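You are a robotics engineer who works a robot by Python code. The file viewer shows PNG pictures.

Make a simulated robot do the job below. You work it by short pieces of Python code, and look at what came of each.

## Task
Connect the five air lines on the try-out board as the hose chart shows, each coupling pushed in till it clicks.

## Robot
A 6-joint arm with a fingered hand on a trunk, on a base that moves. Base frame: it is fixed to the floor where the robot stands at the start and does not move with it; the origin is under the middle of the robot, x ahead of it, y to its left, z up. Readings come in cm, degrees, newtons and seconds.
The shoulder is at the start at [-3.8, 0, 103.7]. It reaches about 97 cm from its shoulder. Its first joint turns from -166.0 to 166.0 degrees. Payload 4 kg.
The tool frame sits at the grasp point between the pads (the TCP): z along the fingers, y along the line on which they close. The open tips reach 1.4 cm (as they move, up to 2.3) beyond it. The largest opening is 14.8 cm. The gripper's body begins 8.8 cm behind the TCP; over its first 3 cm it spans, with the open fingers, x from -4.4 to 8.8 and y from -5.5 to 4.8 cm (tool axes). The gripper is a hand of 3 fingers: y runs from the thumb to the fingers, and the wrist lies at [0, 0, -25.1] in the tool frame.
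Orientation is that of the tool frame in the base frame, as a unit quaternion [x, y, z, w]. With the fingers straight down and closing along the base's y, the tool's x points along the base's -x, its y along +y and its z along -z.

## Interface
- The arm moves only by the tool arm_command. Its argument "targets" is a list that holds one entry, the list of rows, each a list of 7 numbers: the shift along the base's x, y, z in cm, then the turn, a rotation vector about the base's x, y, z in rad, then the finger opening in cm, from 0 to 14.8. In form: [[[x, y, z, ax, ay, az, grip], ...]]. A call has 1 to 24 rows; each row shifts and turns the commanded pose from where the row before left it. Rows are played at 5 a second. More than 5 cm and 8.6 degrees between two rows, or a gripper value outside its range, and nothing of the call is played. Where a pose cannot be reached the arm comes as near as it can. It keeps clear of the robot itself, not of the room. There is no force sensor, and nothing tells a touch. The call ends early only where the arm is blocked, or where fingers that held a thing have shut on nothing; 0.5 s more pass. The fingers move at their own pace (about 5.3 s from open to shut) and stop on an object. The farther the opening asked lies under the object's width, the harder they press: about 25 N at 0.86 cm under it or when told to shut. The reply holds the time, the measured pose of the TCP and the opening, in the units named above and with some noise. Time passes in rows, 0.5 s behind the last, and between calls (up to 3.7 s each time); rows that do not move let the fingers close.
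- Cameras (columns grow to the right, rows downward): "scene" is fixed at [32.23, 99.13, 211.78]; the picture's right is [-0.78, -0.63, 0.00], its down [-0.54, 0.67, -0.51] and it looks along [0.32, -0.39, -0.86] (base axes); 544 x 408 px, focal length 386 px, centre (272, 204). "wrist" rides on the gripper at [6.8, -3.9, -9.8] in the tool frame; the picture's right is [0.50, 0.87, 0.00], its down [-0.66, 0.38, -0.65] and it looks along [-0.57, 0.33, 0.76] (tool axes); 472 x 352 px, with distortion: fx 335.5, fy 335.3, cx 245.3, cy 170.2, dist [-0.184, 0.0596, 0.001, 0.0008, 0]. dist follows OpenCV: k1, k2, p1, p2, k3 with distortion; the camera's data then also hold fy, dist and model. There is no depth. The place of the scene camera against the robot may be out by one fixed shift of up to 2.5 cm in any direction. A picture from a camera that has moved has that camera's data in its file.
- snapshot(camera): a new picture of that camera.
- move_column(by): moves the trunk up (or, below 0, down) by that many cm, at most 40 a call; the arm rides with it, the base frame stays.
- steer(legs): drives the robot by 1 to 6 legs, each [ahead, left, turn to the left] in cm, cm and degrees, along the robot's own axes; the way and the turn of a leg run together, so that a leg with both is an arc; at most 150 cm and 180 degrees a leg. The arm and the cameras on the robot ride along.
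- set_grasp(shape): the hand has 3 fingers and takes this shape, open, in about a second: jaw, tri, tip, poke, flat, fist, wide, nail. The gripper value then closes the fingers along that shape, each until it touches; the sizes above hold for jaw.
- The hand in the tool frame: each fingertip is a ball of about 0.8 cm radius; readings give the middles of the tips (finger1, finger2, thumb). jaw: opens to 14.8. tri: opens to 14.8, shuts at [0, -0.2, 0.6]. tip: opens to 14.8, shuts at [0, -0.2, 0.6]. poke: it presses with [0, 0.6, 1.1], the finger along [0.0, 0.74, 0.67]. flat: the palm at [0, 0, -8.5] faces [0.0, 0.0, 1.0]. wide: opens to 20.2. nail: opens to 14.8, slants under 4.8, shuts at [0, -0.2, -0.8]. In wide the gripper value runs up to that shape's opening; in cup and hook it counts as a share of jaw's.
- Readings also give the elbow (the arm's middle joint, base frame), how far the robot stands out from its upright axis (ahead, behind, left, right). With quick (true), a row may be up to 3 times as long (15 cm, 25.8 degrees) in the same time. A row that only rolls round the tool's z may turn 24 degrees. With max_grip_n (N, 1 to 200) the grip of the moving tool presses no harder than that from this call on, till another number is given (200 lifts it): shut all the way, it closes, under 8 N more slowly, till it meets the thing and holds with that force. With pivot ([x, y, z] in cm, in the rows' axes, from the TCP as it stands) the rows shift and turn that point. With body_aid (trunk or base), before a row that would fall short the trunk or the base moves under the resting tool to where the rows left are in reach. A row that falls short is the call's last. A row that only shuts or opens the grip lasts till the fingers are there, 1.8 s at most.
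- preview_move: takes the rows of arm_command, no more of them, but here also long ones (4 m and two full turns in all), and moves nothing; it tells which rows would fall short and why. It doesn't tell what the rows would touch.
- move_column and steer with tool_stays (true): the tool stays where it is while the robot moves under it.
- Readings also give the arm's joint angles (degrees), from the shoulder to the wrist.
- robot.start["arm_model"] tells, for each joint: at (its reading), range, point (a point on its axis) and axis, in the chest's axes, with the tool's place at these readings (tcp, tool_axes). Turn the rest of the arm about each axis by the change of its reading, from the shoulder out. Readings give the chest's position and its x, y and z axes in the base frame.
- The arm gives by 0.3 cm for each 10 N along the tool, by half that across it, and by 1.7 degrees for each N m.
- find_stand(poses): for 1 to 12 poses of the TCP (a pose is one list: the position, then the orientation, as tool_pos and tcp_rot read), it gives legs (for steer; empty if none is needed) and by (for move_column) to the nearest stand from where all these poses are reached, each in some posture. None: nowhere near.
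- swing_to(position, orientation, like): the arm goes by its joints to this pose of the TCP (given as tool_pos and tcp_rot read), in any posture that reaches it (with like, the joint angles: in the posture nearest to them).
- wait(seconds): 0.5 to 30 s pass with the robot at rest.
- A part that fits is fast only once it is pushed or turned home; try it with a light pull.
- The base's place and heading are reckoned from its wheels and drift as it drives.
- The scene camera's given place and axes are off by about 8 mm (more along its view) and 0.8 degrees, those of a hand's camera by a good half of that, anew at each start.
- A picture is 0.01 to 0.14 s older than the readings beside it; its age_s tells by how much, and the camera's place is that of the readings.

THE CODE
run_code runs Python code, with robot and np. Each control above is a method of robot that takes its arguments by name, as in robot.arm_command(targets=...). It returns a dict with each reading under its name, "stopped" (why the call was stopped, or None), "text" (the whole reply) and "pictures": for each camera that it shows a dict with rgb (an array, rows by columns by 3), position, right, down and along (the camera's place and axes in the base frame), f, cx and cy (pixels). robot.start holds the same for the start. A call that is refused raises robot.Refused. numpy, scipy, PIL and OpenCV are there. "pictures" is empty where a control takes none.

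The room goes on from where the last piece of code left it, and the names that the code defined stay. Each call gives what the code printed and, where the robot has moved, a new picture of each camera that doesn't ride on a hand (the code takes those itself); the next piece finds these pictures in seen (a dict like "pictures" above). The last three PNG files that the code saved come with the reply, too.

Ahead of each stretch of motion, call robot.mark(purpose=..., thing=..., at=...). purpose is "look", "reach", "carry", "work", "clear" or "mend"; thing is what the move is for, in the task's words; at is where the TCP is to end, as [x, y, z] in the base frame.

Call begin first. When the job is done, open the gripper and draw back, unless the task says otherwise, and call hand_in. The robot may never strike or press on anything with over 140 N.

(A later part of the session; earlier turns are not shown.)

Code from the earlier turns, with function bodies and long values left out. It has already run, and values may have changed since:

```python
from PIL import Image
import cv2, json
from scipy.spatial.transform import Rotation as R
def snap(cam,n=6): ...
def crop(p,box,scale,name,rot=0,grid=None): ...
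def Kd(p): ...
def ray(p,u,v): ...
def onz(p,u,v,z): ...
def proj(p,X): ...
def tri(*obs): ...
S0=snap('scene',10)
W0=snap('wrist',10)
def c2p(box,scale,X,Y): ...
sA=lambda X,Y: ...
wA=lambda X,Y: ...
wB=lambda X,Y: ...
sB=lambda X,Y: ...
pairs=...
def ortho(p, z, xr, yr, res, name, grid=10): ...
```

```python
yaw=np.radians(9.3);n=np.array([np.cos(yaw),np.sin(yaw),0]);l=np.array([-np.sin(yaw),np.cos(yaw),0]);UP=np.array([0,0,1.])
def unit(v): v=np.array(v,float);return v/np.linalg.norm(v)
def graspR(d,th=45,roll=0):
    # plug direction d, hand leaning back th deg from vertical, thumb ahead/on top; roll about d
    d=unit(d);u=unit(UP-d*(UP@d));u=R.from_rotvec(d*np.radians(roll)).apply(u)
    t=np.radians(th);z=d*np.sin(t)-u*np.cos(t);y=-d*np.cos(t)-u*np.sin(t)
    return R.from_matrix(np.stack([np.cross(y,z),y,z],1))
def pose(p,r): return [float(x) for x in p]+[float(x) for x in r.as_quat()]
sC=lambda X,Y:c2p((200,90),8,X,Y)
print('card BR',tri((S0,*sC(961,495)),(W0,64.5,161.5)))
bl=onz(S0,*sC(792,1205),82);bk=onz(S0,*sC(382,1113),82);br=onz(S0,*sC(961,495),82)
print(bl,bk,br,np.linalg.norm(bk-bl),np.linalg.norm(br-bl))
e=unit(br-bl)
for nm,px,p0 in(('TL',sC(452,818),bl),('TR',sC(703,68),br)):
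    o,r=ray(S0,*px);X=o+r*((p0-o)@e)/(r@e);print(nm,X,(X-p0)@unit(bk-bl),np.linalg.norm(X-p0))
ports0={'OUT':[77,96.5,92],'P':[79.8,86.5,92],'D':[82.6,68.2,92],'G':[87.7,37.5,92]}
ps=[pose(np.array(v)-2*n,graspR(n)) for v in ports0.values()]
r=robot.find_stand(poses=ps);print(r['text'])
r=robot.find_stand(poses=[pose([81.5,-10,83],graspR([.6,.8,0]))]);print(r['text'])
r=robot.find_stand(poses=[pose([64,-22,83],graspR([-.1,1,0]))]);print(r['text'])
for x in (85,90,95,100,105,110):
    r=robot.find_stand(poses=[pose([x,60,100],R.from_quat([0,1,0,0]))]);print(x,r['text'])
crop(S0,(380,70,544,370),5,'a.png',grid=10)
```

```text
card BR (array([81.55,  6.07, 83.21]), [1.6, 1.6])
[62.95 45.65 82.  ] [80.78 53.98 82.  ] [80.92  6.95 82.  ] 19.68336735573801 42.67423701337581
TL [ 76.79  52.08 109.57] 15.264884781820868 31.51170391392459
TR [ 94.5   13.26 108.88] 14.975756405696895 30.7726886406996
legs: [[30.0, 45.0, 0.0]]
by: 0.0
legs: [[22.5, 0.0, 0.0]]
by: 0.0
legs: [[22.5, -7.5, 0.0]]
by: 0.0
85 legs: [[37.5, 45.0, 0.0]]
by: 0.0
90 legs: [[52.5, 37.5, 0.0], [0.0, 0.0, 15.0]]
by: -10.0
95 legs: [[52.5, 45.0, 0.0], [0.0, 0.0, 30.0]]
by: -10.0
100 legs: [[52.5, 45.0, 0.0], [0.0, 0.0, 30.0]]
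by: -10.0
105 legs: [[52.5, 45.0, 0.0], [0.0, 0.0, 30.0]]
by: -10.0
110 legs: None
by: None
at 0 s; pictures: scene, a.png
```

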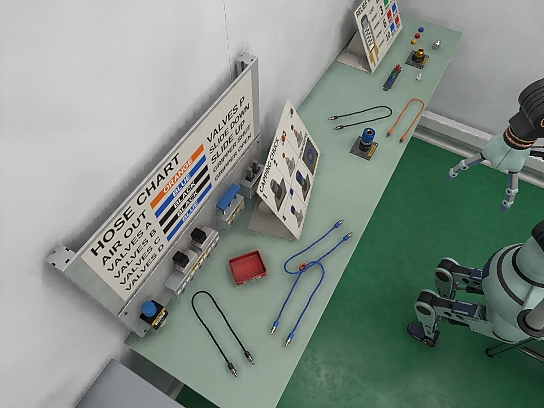

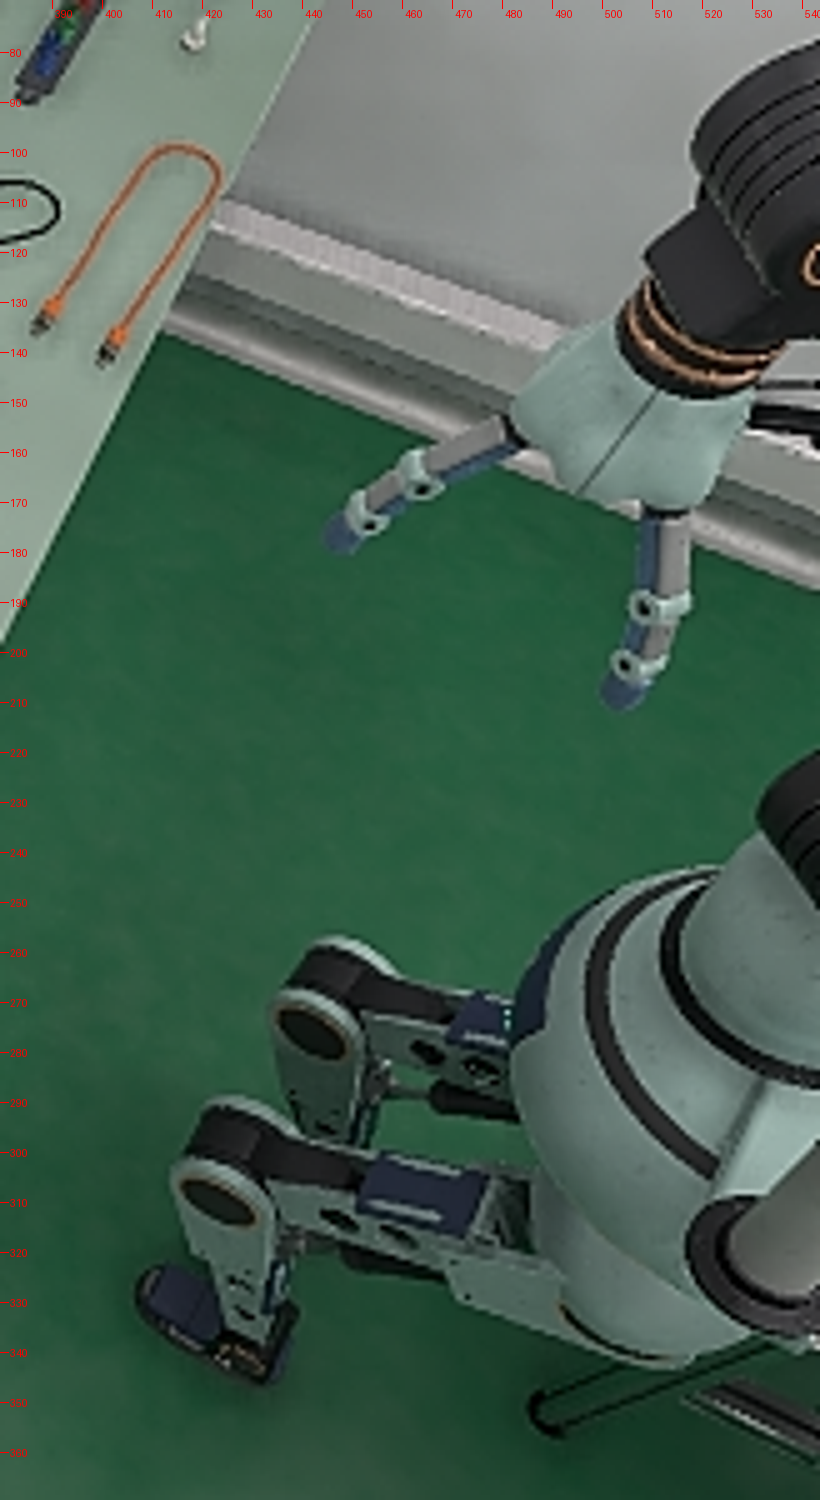

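```python
import time
def B(p): p=np.array(p,float);return np.array([p@n,p@l,p[2]])
def Wd(s,t,z): return s*n+t*l+z*UP
def ony(p,u,v,y):
    o,r=ray(p,u,v);return o+r*(y-o[1])/r[1]
print('belly',ony(S0,482,283,0),ony(S0,482,283,5),'knee',ony(S0,414,303,12),'toe',onz(S0,407,327,3), 'heel',onz(S0,433,346,0))
print('leg foot',B(onz(W0,362,59,0)))
for u,v in((70,30),(112,2)):
    o,r=ray(W0,u,v);print('leg2',B(o+r*(57.2-o@n)/(r@n)))
AM=robot.start['arm_model']
def fk_chest(q):
    T=np.eye(4);pts=[]
    for i in range(7):
        a=np.array(AM['axis'][i]);p=np.array(AM['point'][i]);pts.append((T@np.r_[p,1])[:3])
        if np.linalg.norm(a)<.5: continue
        Rm=R.from_rotvec(unit(a)*np.radians(q[i]-AM['at'][i])).as_matrix()
        Ti=np.eye(4);Ti[:3,:3]=Rm;Ti[:3,3]=p-Rm@p;T=T@Ti
    return (T@np.r_[AM['tcp'],1])[:3],T[:3,:3]@np.array(AM['tool_axes']).T,pts
def chest_of(rd): return np.array(rd['chest position']),np.array(rd['chest axes']).T
def fk(q,ch):
    p,Rm,pts=fk_chest(q);return ch[0]+ch[1]@p,R.from_matrix(ch[1]@Rm),[ch[0]+ch[1]@x for x in pts]
from scipy.optimize import least_squares
IDX=[0,1,3,4,5,6]
def ik(p,r,q0,ch):
    def f(x):
        q=np.zeros(7);q[IDX]=x;P,Rr,_=fk(q,ch);return np.r_[P-p,30*(Rr*r.inv()).as_rotvec(),1e-4*(x-np.array(q0)[IDX])]
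    s=least_squares(f,np.array(q0,float)[IDX]);q=np.zeros(7);q[IDX]=s.x;return q,np.linalg.norm(s.fun[:6])
def chest_at(s,t,h,dz=0):
    Rz=R.from_euler('z',h,degrees=True).as_matrix();c=chest_of(robot.start)
    return Wd(s,t,dz)+Rz@c[0],Rz@c[1]
print(fk(robot.start['joint angles'],chest_of(robot.start))[0])
ps=[robot.snapshot(camera='wrist')['pictures']['wrist'] for i in range(8)]
print(np.std([p['position'] for p in ps],0)*10,np.std([p['along'] for p in ps],0)*1000,np.std([p['rgb'].astype(float) for p in ps],0).mean())
sD=lambda X,Y:c2p((310,80),10,X,Y)
for nm,a,b in(('K2a',(183,389),(278,373)),('K2b',(235,491),(333,468)),('Oa',(768,572),(820,495)),('Ob',(900,635),(945,555))):
    A=onz(S0,*sD(*a),83);Bb=onz(S0,*sD(*b),83);print(nm,A,Bb,unit(A-Bb),np.linalg.norm(A-Bb),B(A))
pts=[(278,373),(500,320),(680,268),(750,265),(800,290),(815,325),(785,365),(600,408),(333,468)]
X=np.array([onz(S0,*sD(*a),82.5) for a in pts]);print('len',np.linalg.norm(np.diff(X,axis=0),axis=1).sum())
for nm,px in(('chartTL',(64,270)),('chartTR',(257,58)),('plateTR',(260,133))):
    o,r=ray(S0,*px);print(nm,B(o+r*(97-o@n)/(r@n)))
```

```text
belly [-3.21  0.   52.11] [-1.42  5.   60.17] knee [11.97 12.   21.4 ] toe [ 6.69 17.34  3.  ] heel [-9.03 16.24  0.  ]
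leg foot [56.76 84.46  0.  ]
leg2 [ 57.2  -15.23  67.31]
leg2 [ 57.2  -14.17  40.  ]
[ 26.31  22.22 132.8 ]
[0. 0. 0.] [0. 0. 0.] 5.73147406595225
K2a [88.47 -9.75 83.  ] [ 85.73 -13.2   83.  ] [0.62 0.78 0.  ] 4.414340072691728 [ 85.74 -23.92  83.  ]
K2b [83.3  -6.28 83.  ] [ 80.71 -10.08  83.  ] [0.56 0.83 0.  ] 4.602970187984894 [ 81.19 -19.66  83.  ]
Oa [ 62.84 -16.96  83.  ] [ 63.31 -22.18  83.  ] [-0.09  1.    0.  ] 5.242621966162823 [ 59.28 -26.89  83.  ]
Ob [ 56.68 -17.47  83.  ] [ 57.38 -22.61  83.  ] [-0.13  0.99  0.  ] 5.178470956330952 [ 53.11 -26.41  83.  ]
len 52.63005633580303
chartTL [ 97.    89.15 139.61]
chartTR [ 97.    15.09 138.02]
plateTR [ 97.    15.1  105.91]
at 0 s; pictures: none, as the robot has not moved
```

```python
q0=robot.start['joint angles']
ch=chest_at(30,12,9.3)
def chk(nm,p,r,ch,q=None):
    best=[]
    for qq in ([q] if q is not None else [q0,[0,30,0,60,60,60,0],[0,30,0,60,-60,60,0],[30,30,0,60,0,60,100],[30,30,0,60,0,60,-100]]):
        s,e=ik(np.array(p,float),r,qq,ch);s=(s+180)%360-180
        if not any(np.allclose(s,b[0],atol=1) for b in best): best.append((s,e))
    for s,e in best:
        if s[3]>0: print(nm,s.round(0),round(e,2),'elbow',B(fk(s,ch)[2][3]).round(0))
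chk('K2b',[81.2,-9.4,83],graspR([.56,.83,0],48),ch)
chk('K2a',[86.2,-12.6,83],graspR([.62,.78,0],48),ch)
chk('Ob',[57.3,-21.6,83],graspR([-.13,.99,0],48),ch)
for nm,t in(('B',63),('C',58.5),('SL',39),('G',18)): chk(nm,Wd(89.5,t,92),graspR(n,48),ch)
chk('high',Wd(65,30,145),graspR(n,48),ch)
```

```text
K2b [  50.   52.    0.   73. -120.  -72. -130.] 0.0 elbow [ 50. -13. 120.]
K2b [50. 52.  0. 73. 60. 72. 50.] 0.0 elbow [ 50. -13. 120.]
K2a [  50.   59.    0.   58. -120.  -73. -120.] 0.0 elbow [ 51. -14. 116.]
K2a [50. 59.  0. 58. 60. 73. 60.] 0.0 elbow [ 51. -14. 116.]
Ob [-114. -117.    0.   58. -119.  151.   68.] 0.0 elbow [ 37. -20.  88.]
Ob [ 66.  61.   0.  58.  26. 103.  16.] 0.0 elbow [ 42. -20. 116.]
B [-50.  54.   0.  52. -62.  48. -97.] 0.0 elbow [ 50.  37. 118.]
B [-50.  54.   0.  52. 118. -48.  83.] 0.0 elbow [ 50.  37. 118.]
C [-47.  47.   0.  65. -67.  43. -90.] 0.0 elbow [ 50.  34. 122.]
C [-47.  47.   0.  65. 113. -43.  90.] 0.0 elbow [ 50.  34. 122.]
SL [-32.  28.   0.  99. -93.  27. -68.] 0.0 elbow [ 49.  23. 131.]
SL [-32.  28.   0.  99.  87. -27. 112.] 0.0 elbow [ 49.  23. 131.]
G [ -8.  19.   0. 114.  31. -14. 154.] 0.0 elbow [ 48.  14. 134.]
G [  -8.   19.    0.  114. -149.   14.  -26.] 0.0 elbow [ 48.  14. 134.]
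high [ -63.  -14.    0.   68.  -49.   90. -134.] 0.0 elbow [ 31.   7. 141.]
high [117. -51.   0.  68. 106. 128. 161.] 0.0 elbow [ 43.  36. 128.]
at 0 s; pictures: none, as the robot has not moved
```

```python
LOG=[];PICS={}
def show(r,keys=('clock','tool_pos','tcp_rot','width','fingertips','joint angles','robot x, y, heading','stopped')):
    print({k:r.get(k) for k in keys})
def take(name,scene=False):
    p=snap('wrist',8);p['rd']={k:v for k,v in RD.items() if k not in('pictures','text')};p['cmd']=(CP.copy(),CR);p['stand']=STAND;PICS[name]=p
    if scene:
        s=snap('scene',6);s['rd']=p['rd'];s['stand']=STAND;PICS['S'+name]=s
    return p
RD=robot.start;CP=np.array(RD['tool_pos']);CR=R.from_quat(RD['tcp_rot']);CG=14.8;STAND=0
take('w0',True)
def leg_to(s,t,h):
    x,y,h0=RD['robot x, y, heading'];d=Wd(s,t,0)[:2]-[x,y];dh=h-h0;a=np.radians(h0+dh/2)
    k=1/np.sinc(np.radians(dh)/2/np.pi)
    return [float(k*(np.cos(a)*d[0]+np.sin(a)*d[1])),float(k*(-np.sin(a)*d[0]+np.cos(a)*d[1])),float(dh)]
lg=leg_to(29,12,9.3);print(lg)
robot.mark(purpose='reach',thing='black air line',at=[float(v) for v in Wd(55.7,34.6,132.8)])
RD=robot.steer(legs=[lg]);print(RD['text'])
CP=np.array(RD['tool_pos']);CR=R.from_quat(RD['tcp_rot']);STAND=1
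p=take('w1',True)
crop(p,(0,0,472,352),3,'a.png',grid=20)
```

```text
[28.309433879896762, 14.618347369069385, 9.5]
clock: 2.5
tool_pos: [48.63, 43.47, 132.85]
tcp_rot: [-0.081, 0.997, 0.0, 0.0]
width: 14.82
shape: jaw
fingertips: [[7.09, 4.17, 0.62], [-7.12, 4.05, 0.59], [-0.01, -8.17, 0.62]]
joint angles: [-48.5, -2.4, 0.0, 61.1, -8.6, 114.0, -45.6]
elbow: [30.38, 19.43, 140.68]
trunk travel left (down, up): [-18.8, 12.9]
robot x, y, heading: [26.43, 16.81, 9.3]
stands out: [34.7, 31.1, 34.0, 26.0]
chest position: [19.52, 16.06, 104.24]
chest axes: [[0.9698, 0.1611, -0.1834], [-0.1638, 0.9865, 0.0], [0.1809, 0.0301, 0.983]]
at 2 s; pictures: scene, a.png
```

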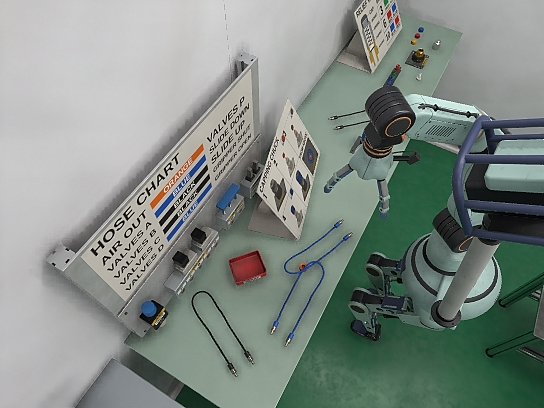

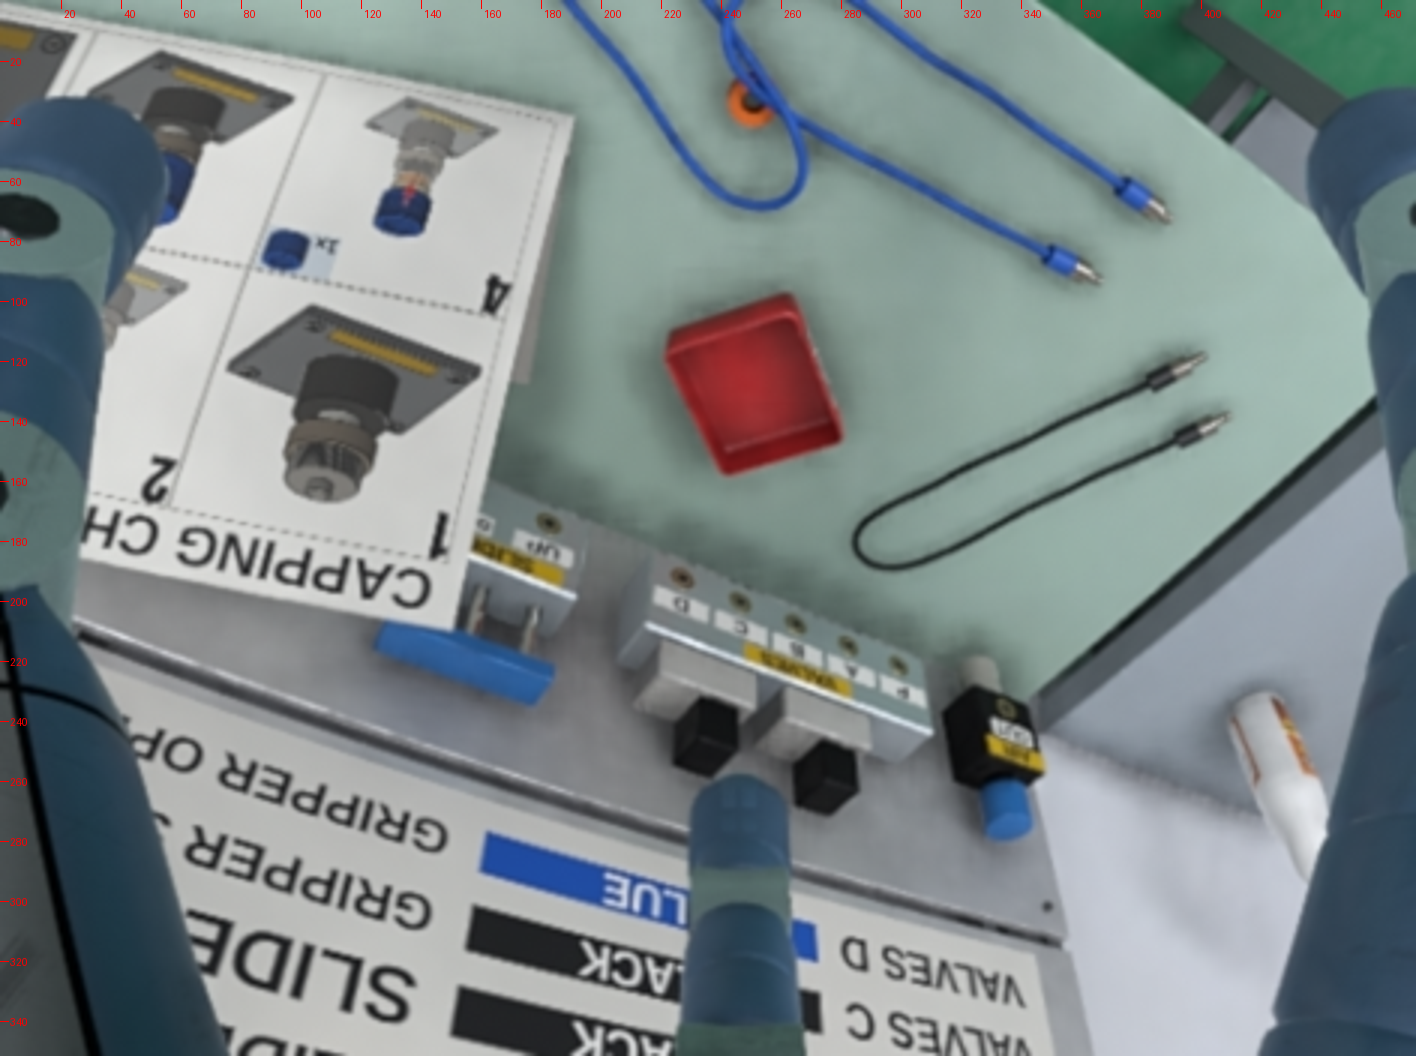

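```python
S1=PICS['Sw1']
crop(S1,(310,80,440,225),9,'a.png',grid=10)
def tips_w(rd,P=None,Rr=None):
    P=np.array(rd['tool_pos']) if P is None else P;Rr=R.from_quat(rd['tcp_rot']) if Rr is None else Rr
    return P+Rr.apply(np.array(rd['fingertips']))
print(proj(S1,tips_w(RD)),proj(S1,PICS['w1']['position']))
print(proj(S0,tips_w(robot.start)))
print(proj(PICS['w1'],tips_w(RD)))
for k in('w0','w1'):
    p=PICS[k];Rr=R.from_quat(p['rd']['tcp_rot']);print(Rr.inv().apply(p['position']-p['rd']['tool_pos']),[Rr.inv().apply(p[a]).round(4).tolist() for a in('right','down','along')])
crop(S1,(330,90,544,380),4,'b.png',grid=20)
```

```text
[[382.62 205.36]
 [328.92 180.39]
 [374.4  157.57]] [405.97 154.41]
[[503.42 198.91]
 [449.24 168.28]
 [495.62 152.59]]
[[462.32  59.91]
 [246.37 270.76]
 [ 38.58  57.38]]
[ 6.75 -4.   -9.75] [[0.4999, 0.8661, -0.0014], [-0.6558, 0.3773, -0.6539], [-0.5658, 0.3277, 0.7566]]
[ 6.76 -4.09 -9.59] [[0.5032, 0.8643, 0.0004], [-0.6548, 0.3814, -0.6526], [-0.5641, 0.3282, 0.7577]]
at 2 s; pictures: a.png, b.png
```

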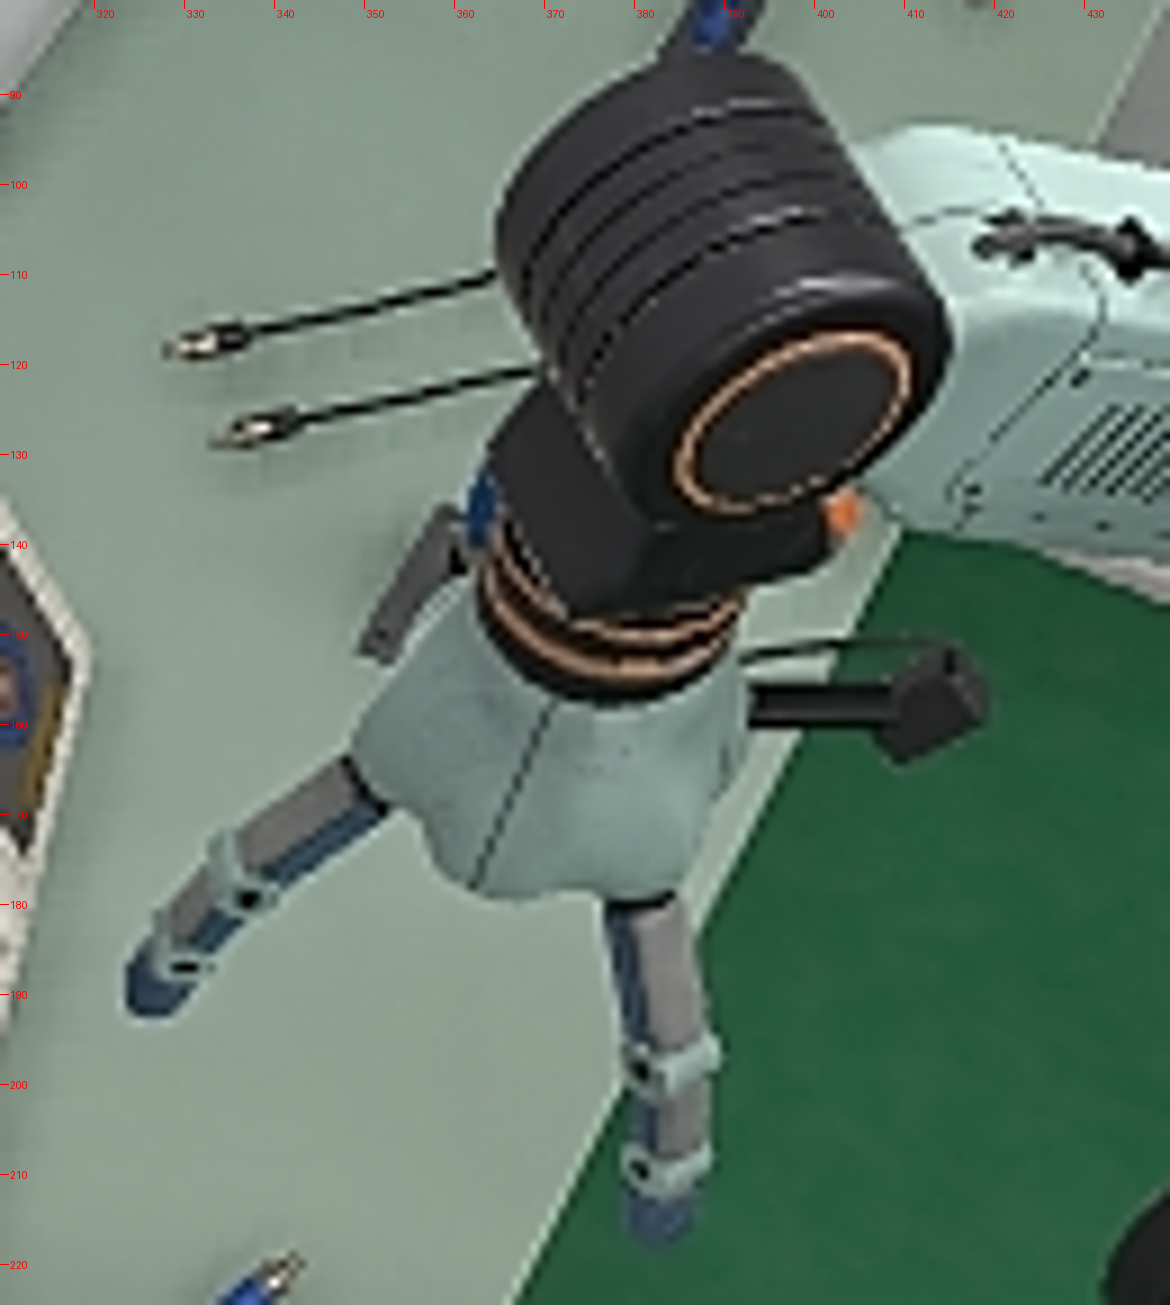

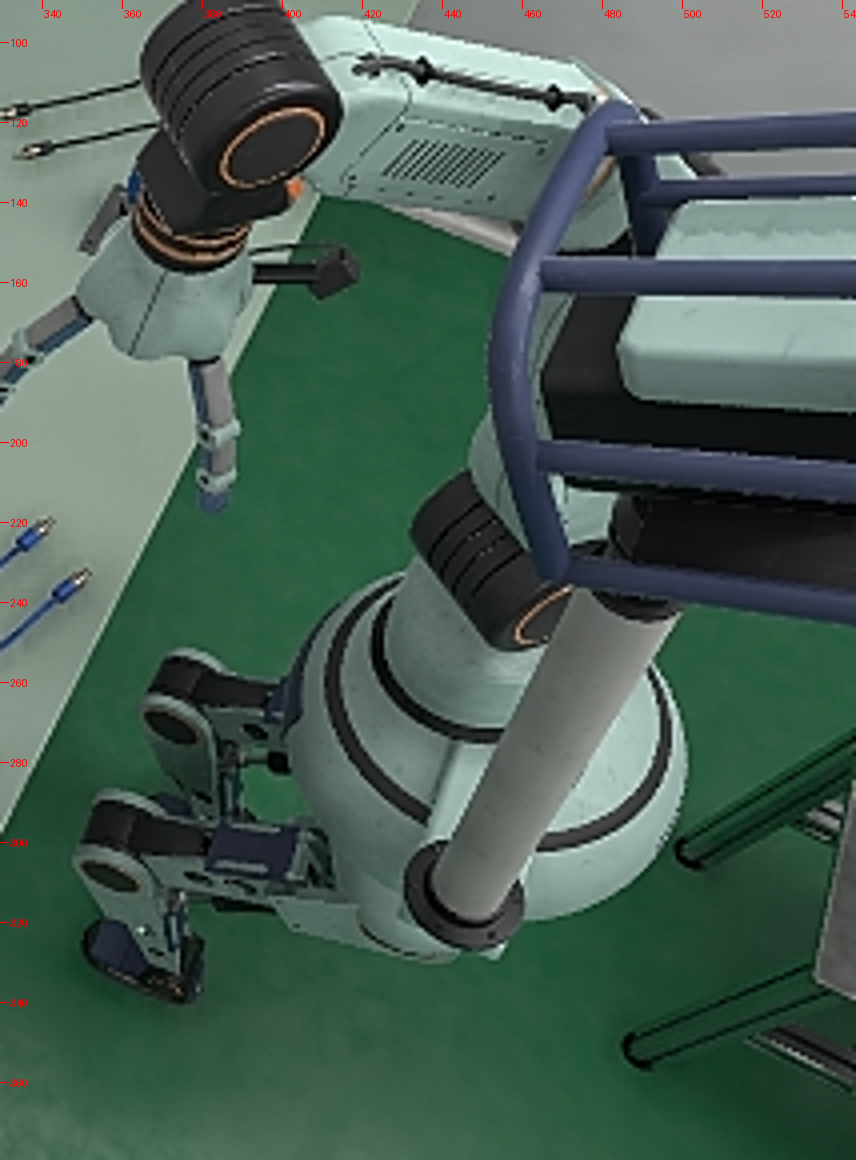

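```python
from scipy.spatial.transform import Slerp, RotationSpline
from scipy.interpolate import PchipInterpolator, CubicSpline
def GR(d,th=48,roll=0,top=1):
    r=graspR(d,th,roll);return r*R.from_euler('z',-120,degrees=True) if top==1 else r
def pinch_t(r=1.78,top=1):
    return np.array([-.866*r/2,-.5*r/2,.6]) if top==1 else np.array([0,r/2,.6])
def plan(wps,v=4.0,w=7.5,ease=True,start=None):
    # wps: list of (pos,rot,grip); smooth path from the commanded pose
    p0,r0,g0=start or (CP,CR,CG)
    P=[p0];Rs=[r0];G=[g0]
    for p,r,g in wps:
        P.append(np.array(p,float));Rs.append(Rs[-1] if r is None else r);G.append(G[-1] if g is None else g)
    L=[max(np.linalg.norm(P[i+1]-P[i])/v,np.degrees((Rs[i+1]*Rs[i].inv()).magnitude())/w,1e-3) for i in range(len(wps))]
    T=np.r_[0,np.cumsum(L)]
    Bm=np.stack([n,l,UP]);fp_=PchipInterpolator(T,np.array(P)@Bm.T);fp=lambda t:fp_(t)@Bm
    fr=Slerp(T,R.concatenate(Rs))
    u=np.linspace(0,T[-1],800);pp=fp(u);rr=fr(u)
    ds=np.maximum(np.linalg.norm(np.diff(pp,axis=0),axis=1)/v,np.degrees((rr[1:]*rr[:-1].inv()).magnitude())/w)+1e-9
    S=np.r_[0,np.cumsum(ds)]
    N=int(np.ceil(S[-1]-1e-3)) or 1
    if ease and N>2:
        N=int(np.ceil(S[-1]+1.5));sp=np.ones(N);sp[0]=sp[-1]=.45;sp[1]=sp[-2]=.8
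    else: sp=np.ones(N)
    t=np.clip(np.interp(np.cumsum(sp)/sp.sum()*S[-1],S,u),0,T[-1])
    return [(fp(x),fr(x),G[min(max(np.searchsorted(T,x-1e-6),1),len(G)-1)]) for x in t]
def rows_of(path,p=None,r=None):
    p=CP if p is None else p;r=CR if r is None else r;rows=[]
    for P,Rr,g in path:
        rows.append([float(x) for x in P-p]+[float(x) for x in (Rr*r.inv()).as_rotvec()]+[float(g)]);p,r=P,Rr
    return rows
def sim(path,ch=None,q=None,every=3):
    ch=ch or chest_of(RD);q=RD['joint angles'] if q is None else q
    for i,(P,Rr,g) in enumerate(path):
        q,e=ik(P,Rr,q,ch);bad=[j for j in IDX if not AM['range'][j][0]+2<q[j]<AM['range'][j][1]-2]
        if bad or e>.1 or i%every==every-1 or i==len(path)-1:
            pts=fk(q,ch)[2];print(i,'tcp',B(P).round(0),'q',q[IDX].round(0),'wr',B(pts[5]).round(0),'el',B(pts[3]).round(0),'LIMIT %s'%bad if bad else '','ERR %.1f'%e if e>.1 else '')
    return q
def run(path,**kw):
    global CP,CR,CG,RD
    k=int(np.ceil(len(path)/24));m=int(np.ceil(len(path)/k))
    for i in range(0,len(path),m):
        part=path[i:i+m];RD=robot.arm_command(targets=[rows_of(part)],**kw)
        CP,CR,CG=part[-1]
        dp=np.array(RD['tool_pos'])-CP;dr=np.degrees((R.from_quat(RD['tcp_rot'])*CR.inv()).as_rotvec())
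        LOG.append((CP.copy(),CR,{a:b for a,b in RD.items() if a!='pictures'}))
        print('t',RD['clock'],'cmd',B(CP),'off',B(dp),'rot',B(dr),'w',RD['width'],'tips',RD['fingertips'],'q',RD['joint angles'])
        if RD['stopped']: print('STOPPED',RD['text']);return False
    return True
def go(*wps,v=4.0,w=7.5,ease=True,**kw): return run(plan(list(wps),v,w,ease),**kw)
def mark(purpose,thing,at): robot.mark(purpose=purpose,thing=thing,at=[float(x) for x in at])
dK=unit([.56,.83,0]);Rg=GR(dK)
hov=np.array([82.2,-9.4,83])+UP*14-dK*3
mid=(Wd(66,6,120),Slerp([0,1],R.concatenate([CR,Rg]))(.5),5.0)
pa=plan([mid,(hov,Rg,4.5)]);sim(pa)
print(robot.preview_move(targets=[rows_of(pa)])['text'])
```

```text
2 tcp [ 58.  27. 130.] q [-25. -11.  74.   2. 104. -52.] wr [ 58.  24. 155.] el [ 29.  11. 141.]  
5 tcp [ 62.  17. 126.] q [  7. -12.  84.  18.  97. -64.] wr [ 61.  10. 150.] el [ 28.  13. 141.]  
8 tcp [ 66.   7. 120.] q [ 29.  -5.  88.  30.  93. -71.] wr [ 63.  -4. 143.] el [ 32.  12. 141.]  
11 tcp [ 69.  -3. 114.] q [ 41.   7.  86.  39.  90. -71.] wr [ 64. -16. 135.] el [ 38.   7. 139.]  
14 tcp [ 73. -12. 108.] q [ 48.  22.  80.  46.  87. -68.] wr [ 64. -26. 127.] el [ 42.  -0. 134.]  
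17 tcp [ 76. -21. 100.] q [ 53.  38.  69.  53.  85. -60.] wr [ 65. -35. 118.] el [ 45.  -8. 128.]  
19 tcp [ 78. -25.  97.] q [ 54.  45.  62.  56.  84. -56.] wr [ 65. -38. 114.] el [ 46. -11. 124.]  
every row is in reach
fingertips at the last pose, as now bent (base frame): [[83.8, -7.0, 102.6], [85.1, -17.8, 93.5], [73.4, -9.9, 93.5]]
at 2 s; pictures: scene
```

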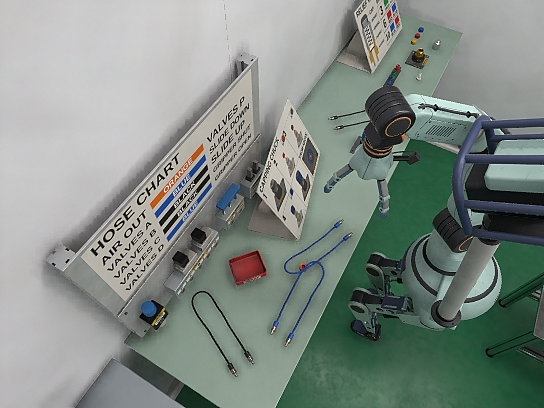

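```python
dK=unit([.62,.78,0]);Rg=GR(dK)
hov=np.array([87,-12.6,83])+UP*14-dK*3
mark('reach','black air line',[87,-12.6,83])
go((Wd(66,6,120),Slerp([0,1],R.concatenate([CR,Rg]))(.5),5.0))
p=take('w2',True);crop(p,(0,0,472,352),3,'a.png',grid=20)
go((hov,Rg,4.5))
p=take('w3',True);crop(p,(0,0,472,352),3,'b.png',grid=20)
crop(PICS['Sw3'],(300,40,440,160),9,'c.png',grid=10)
```

```text
t 4.9 cmd [ 66.   6. 120.] off [ 0.09 -0.13 -0.04] rot [-0.03  0.16 -0.16] w 4.92 tips [[2.77, 1.57, 0.54], [-2.81, 1.52, 0.64], [-0.04, -3.26, 0.58]] q [30.5, -5.1, 0.0, 89.4, 31.6, 91.9, -69.2]
t 8.0 cmd [ 81.6  -28.51  97.  ] off [-0.12 -0.   -0.08] rot [0.23 0.04 0.39] w 4.29 tips [[2.55, 1.4, 0.62], [-2.62, 1.51, 0.63], [0.0, -2.91, 0.58]] q [53.3, 53.9, 0.0, 44.6, 56.4, 85.8, -45.9]
at 8 s; pictures: scene, a.png, b.png, c.png
```

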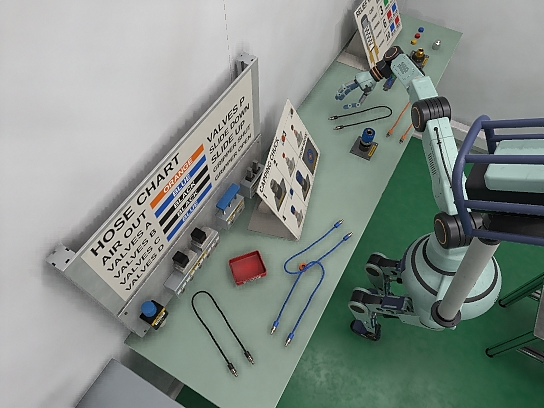

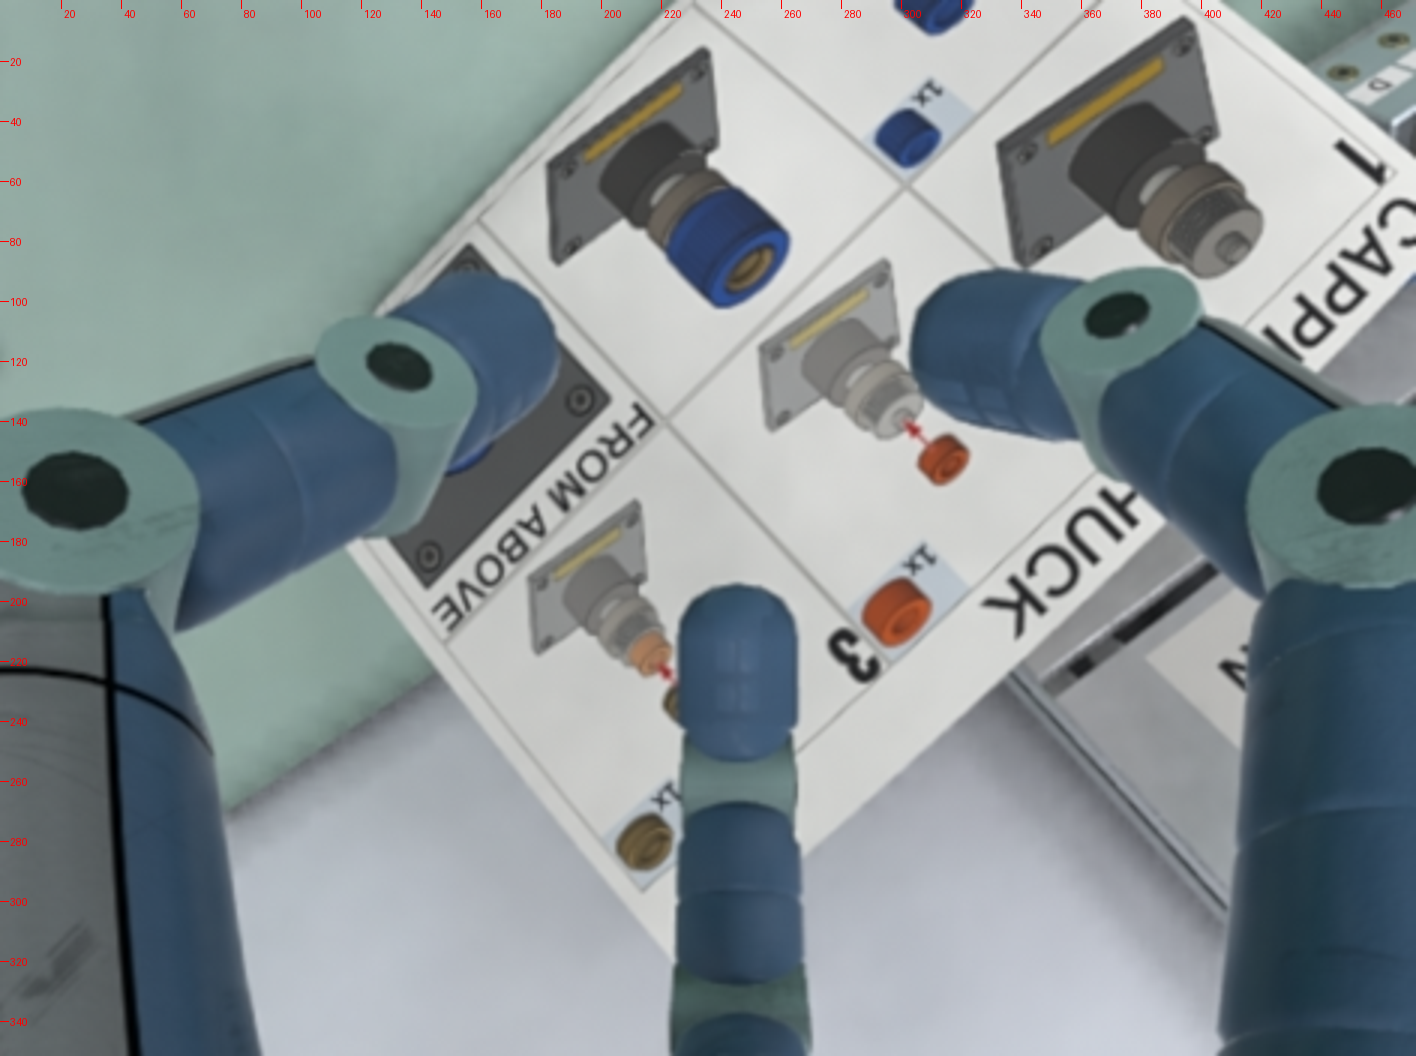

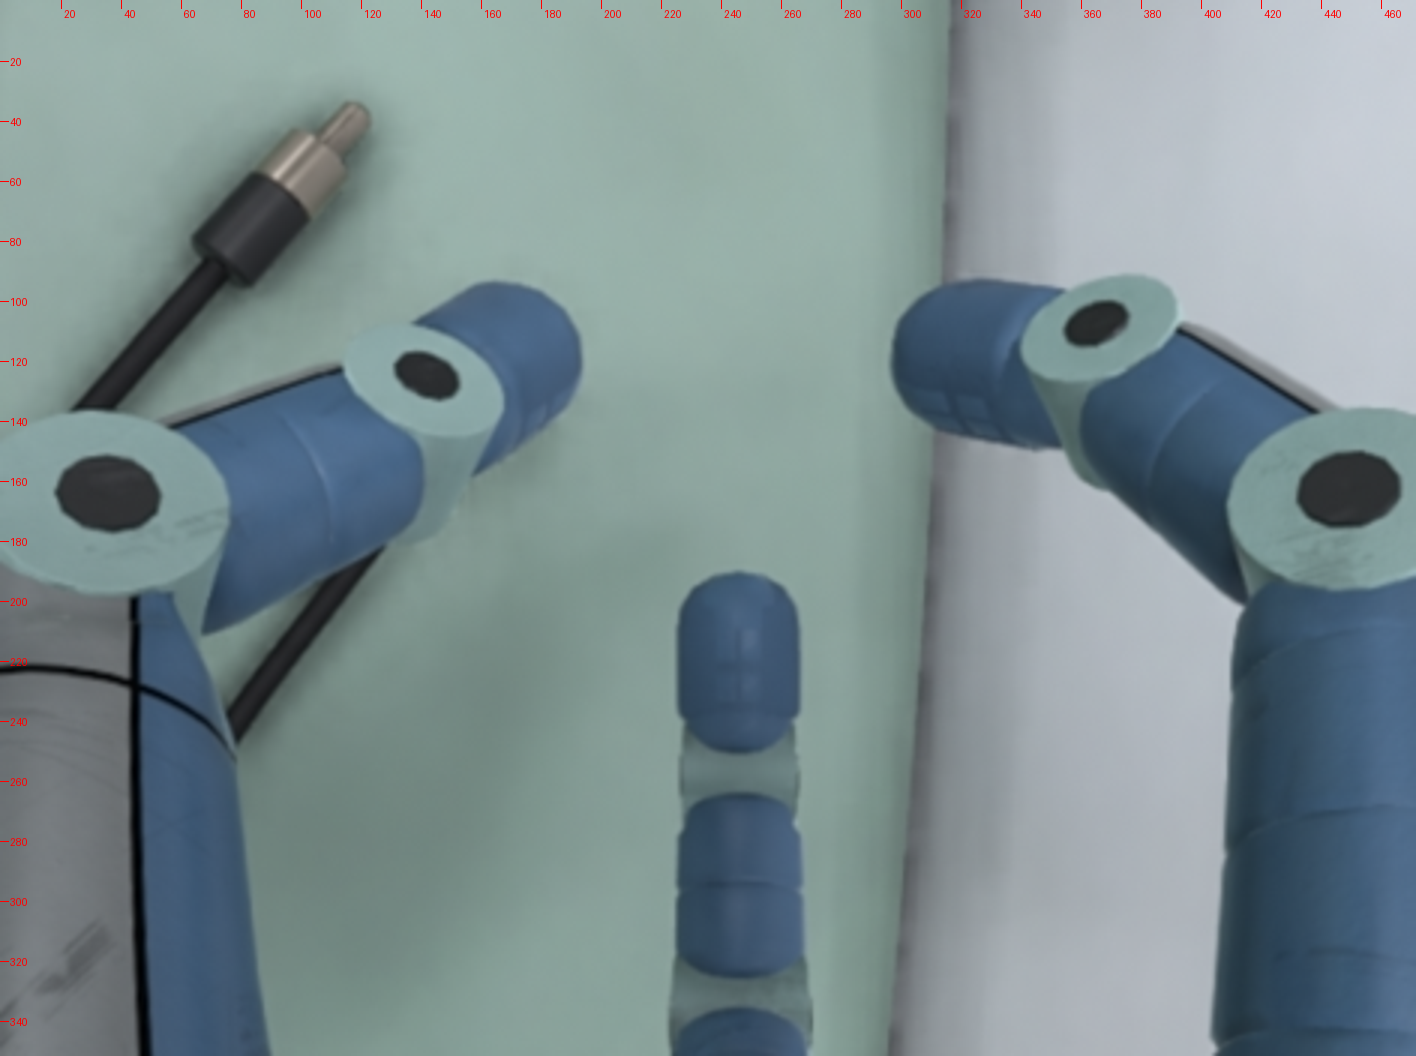

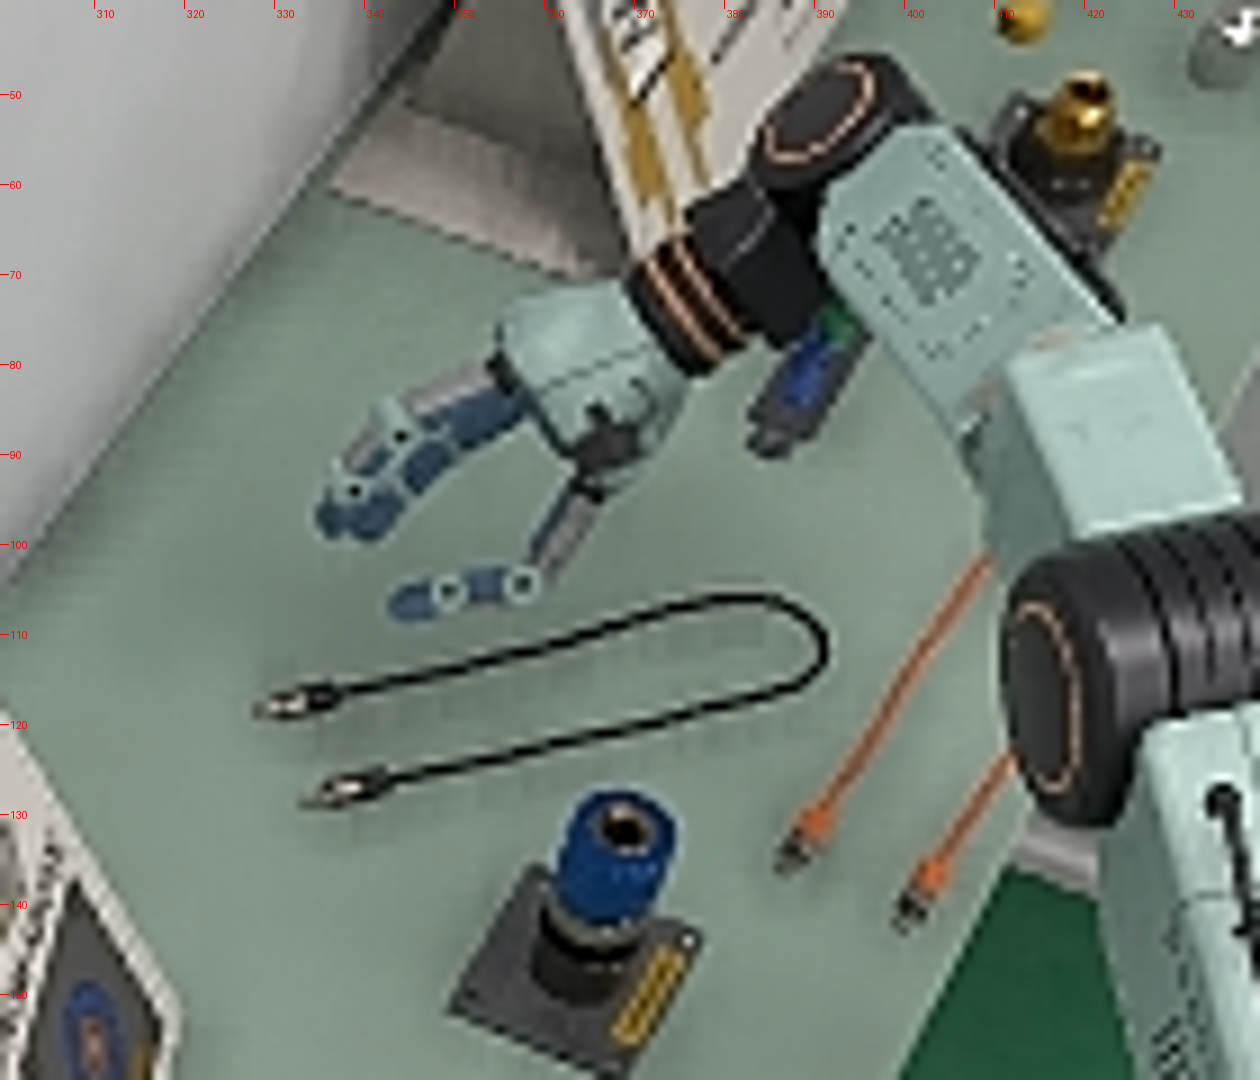

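```python
rs=[]
for i in range(5):
    r=robot.wait(seconds=0.5);c=robot.snapshot(camera='wrist')['pictures']['wrist'];rs.append((r,c))
    print(r['clock'],r['tool_pos'],r['tcp_rot'],r['width'],r['joint angles'],r['chest position'],r['chest axes'][0],c['position'],c['along'].tolist(),r['fingertips'])
print(CP,CR.as_quat().round(4).tolist())
```

```text
8.5 [85.06, -14.99, 96.95] [0.69, 0.599, 0.399, -0.077] 4.29 [53.3, 53.8, 0.0, 44.7, 56.4, 85.6, -45.9] [19.53, 16.07, 104.24] [0.9698, 0.1612, -0.1832] [ 76.73 -14.44 106.39] [0.6585, -0.0792, -0.7484] [[2.55, 1.4, 0.62], [-2.62, 1.51, 0.63], [0.0, -2.91, 0.58]]
9.0 [85.06, -14.99, 96.95] [0.69, 0.599, 0.399, -0.077] 4.29 [53.3, 53.8, 0.0, 44.7, 56.4, 85.6, -45.9] [19.54, 16.07, 104.24] [0.9698, 0.1612, -0.1832] [ 76.73 -14.44 106.39] [0.6585, -0.0792, -0.7485] [[2.55, 1.4, 0.62], [-2.62, 1.51, 0.63], [0.0, -2.91, 0.58]]
9.5 [85.06, -14.99, 96.94] [0.69, 0.599, 0.399, -0.077] 4.29 [53.3, 53.8, 0.0, 44.7, 56.4, 85.6, -45.9] [19.54, 16.07, 104.24] [0.9698, 0.1612, -0.1832] [ 76.73 -14.44 106.39] [0.6585, -0.0792, -0.7485] [[2.55, 1.4, 0.62], [-2.62, 1.51, 0.63], [0.0, -2.91, 0.58]]
10.0 [85.06, -14.99, 96.94] [0.69, 0.599, 0.399, -0.077] 4.29 [53.3, 53.8, 0.0, 44.7, 56.4, 85.6, -45.9] [19.54, 16.07, 104.24] [0.9698, 0.1612, -0.1832] [ 76.73 -14.44 106.39] [0.6585, -0.0792, -0.7485] [[2.55, 1.4, 0.62], [-2.62, 1.51, 0.63], [0.0, -2.91, 0.58]]
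10.5 [85.06, -14.99, 96.94] [0.69, 0.599, 0.399, -0.077] 4.29 [53.3, 53.8, 0.0, 44.7, 56.4, 85.6, -45.9] [19.54, 16.07, 104.24] [0.9698, 0.1612, -0.1832] [ 76.73 -14.44 106.39] [0.6585, -0.0792, -0.7485] [[2.55, 1.4, 0.62], [-2.62, 1.51, 0.63], [0.0, -2.91, 0.58]]
[ 85.13 -14.95  97.  ] [0.692, 0.5964, 0.3996, -0.0759]
at 11 s; pictures: scene
```

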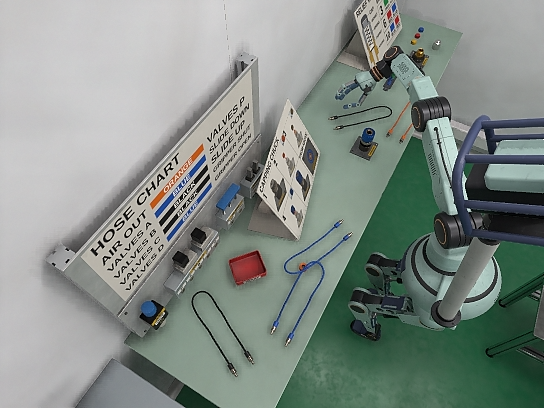

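```python
RD=rs[-1][0];take('w3b')
def rel(k):
    p=PICS[k];rd=p['rd'];Rr=R.from_quat(rd['tcp_rot']);Rc=R.from_matrix(np.stack([p['right'],p['down'],p['along']],1))
    P,Rf,_=fk(rd['joint angles'],chest_of(rd))
    print(k,rd['tool_pos'],rd['tcp_rot'],Rr.inv().apply(p['position']-rd['tool_pos']),np.degrees((Rr.inv()*Rc).as_rotvec()),'fk',P-rd['tool_pos'],np.degrees((Rf*Rr.inv()).as_rotvec()))
for k in('w0','w1','w2','w3','w3b'): rel(k)
print(PICS['w3']['position'],PICS['w3b']['position'])
a=cv2.cvtColor(PICS['w3']['rgb'][20:110,50:140],cv2.COLOR_RGB2GRAY).astype(np.float32);b=cv2.cvtColor(PICS['w3b']['rgb'][20:110,50:140],cv2.COLOR_RGB2GRAY).astype(np.float32)
print(cv2.findTransformECC(a,b,np.eye(2,3,dtype=np.float32),cv2.MOTION_TRANSLATION))
crop(PICS['w3b'],(50,20,140,110),12,'a.png',grid=10)
```

```text
w0 [26.36, 22.34, 132.81] [0.0, 1.0, 0.0, 0.0] [ 6.75 -4.   -9.75] [-37.01 -21.28  57.38] fk [-0.05 -0.12 -0.01] [0.03 0.02 0.09]
w1 [48.63, 43.47, 132.85] [-0.081, 0.997, 0.0, 0.0] [ 6.76 -4.09 -9.59] [-36.9  -21.24  57.15] fk [-0.1   0.05 -0.08] [0.02 0.03 0.23]
w2 [64.27, 16.47, 119.96] [0.35, 0.908, 0.227, -0.044] [ 6.86 -3.81 -9.87] [-36.97 -21.4   57.25] fk [-0.11  0.09 -0.01] [0.06 0.07 0.07]
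w3 [85.02, -14.97, 96.92] [0.69, 0.598, 0.4, -0.079] [ 6.81 -4.04 -9.81] [-37.08 -21.35  57.27] fk [-0.13  0.07 -0.01] [-0.11 -0.05  0.07]
w3b [85.06, -14.99, 96.94] [0.69, 0.599, 0.399, -0.077] [ 6.8  -4.03 -9.83] [-37.02 -21.24  57.42] fk [-0.1   0.04  0.01] [ 0.05 -0.04 -0.07]
[ 76.7  -14.44 106.38] [ 76.73 -14.44 106.39]
(0.9992614005849417, array([[ 1.  ,  0.  , -1.01],
       [ 0.  ,  1.  , -0.6 ]], dtype=float32))
at 11 s; pictures: a.png
```

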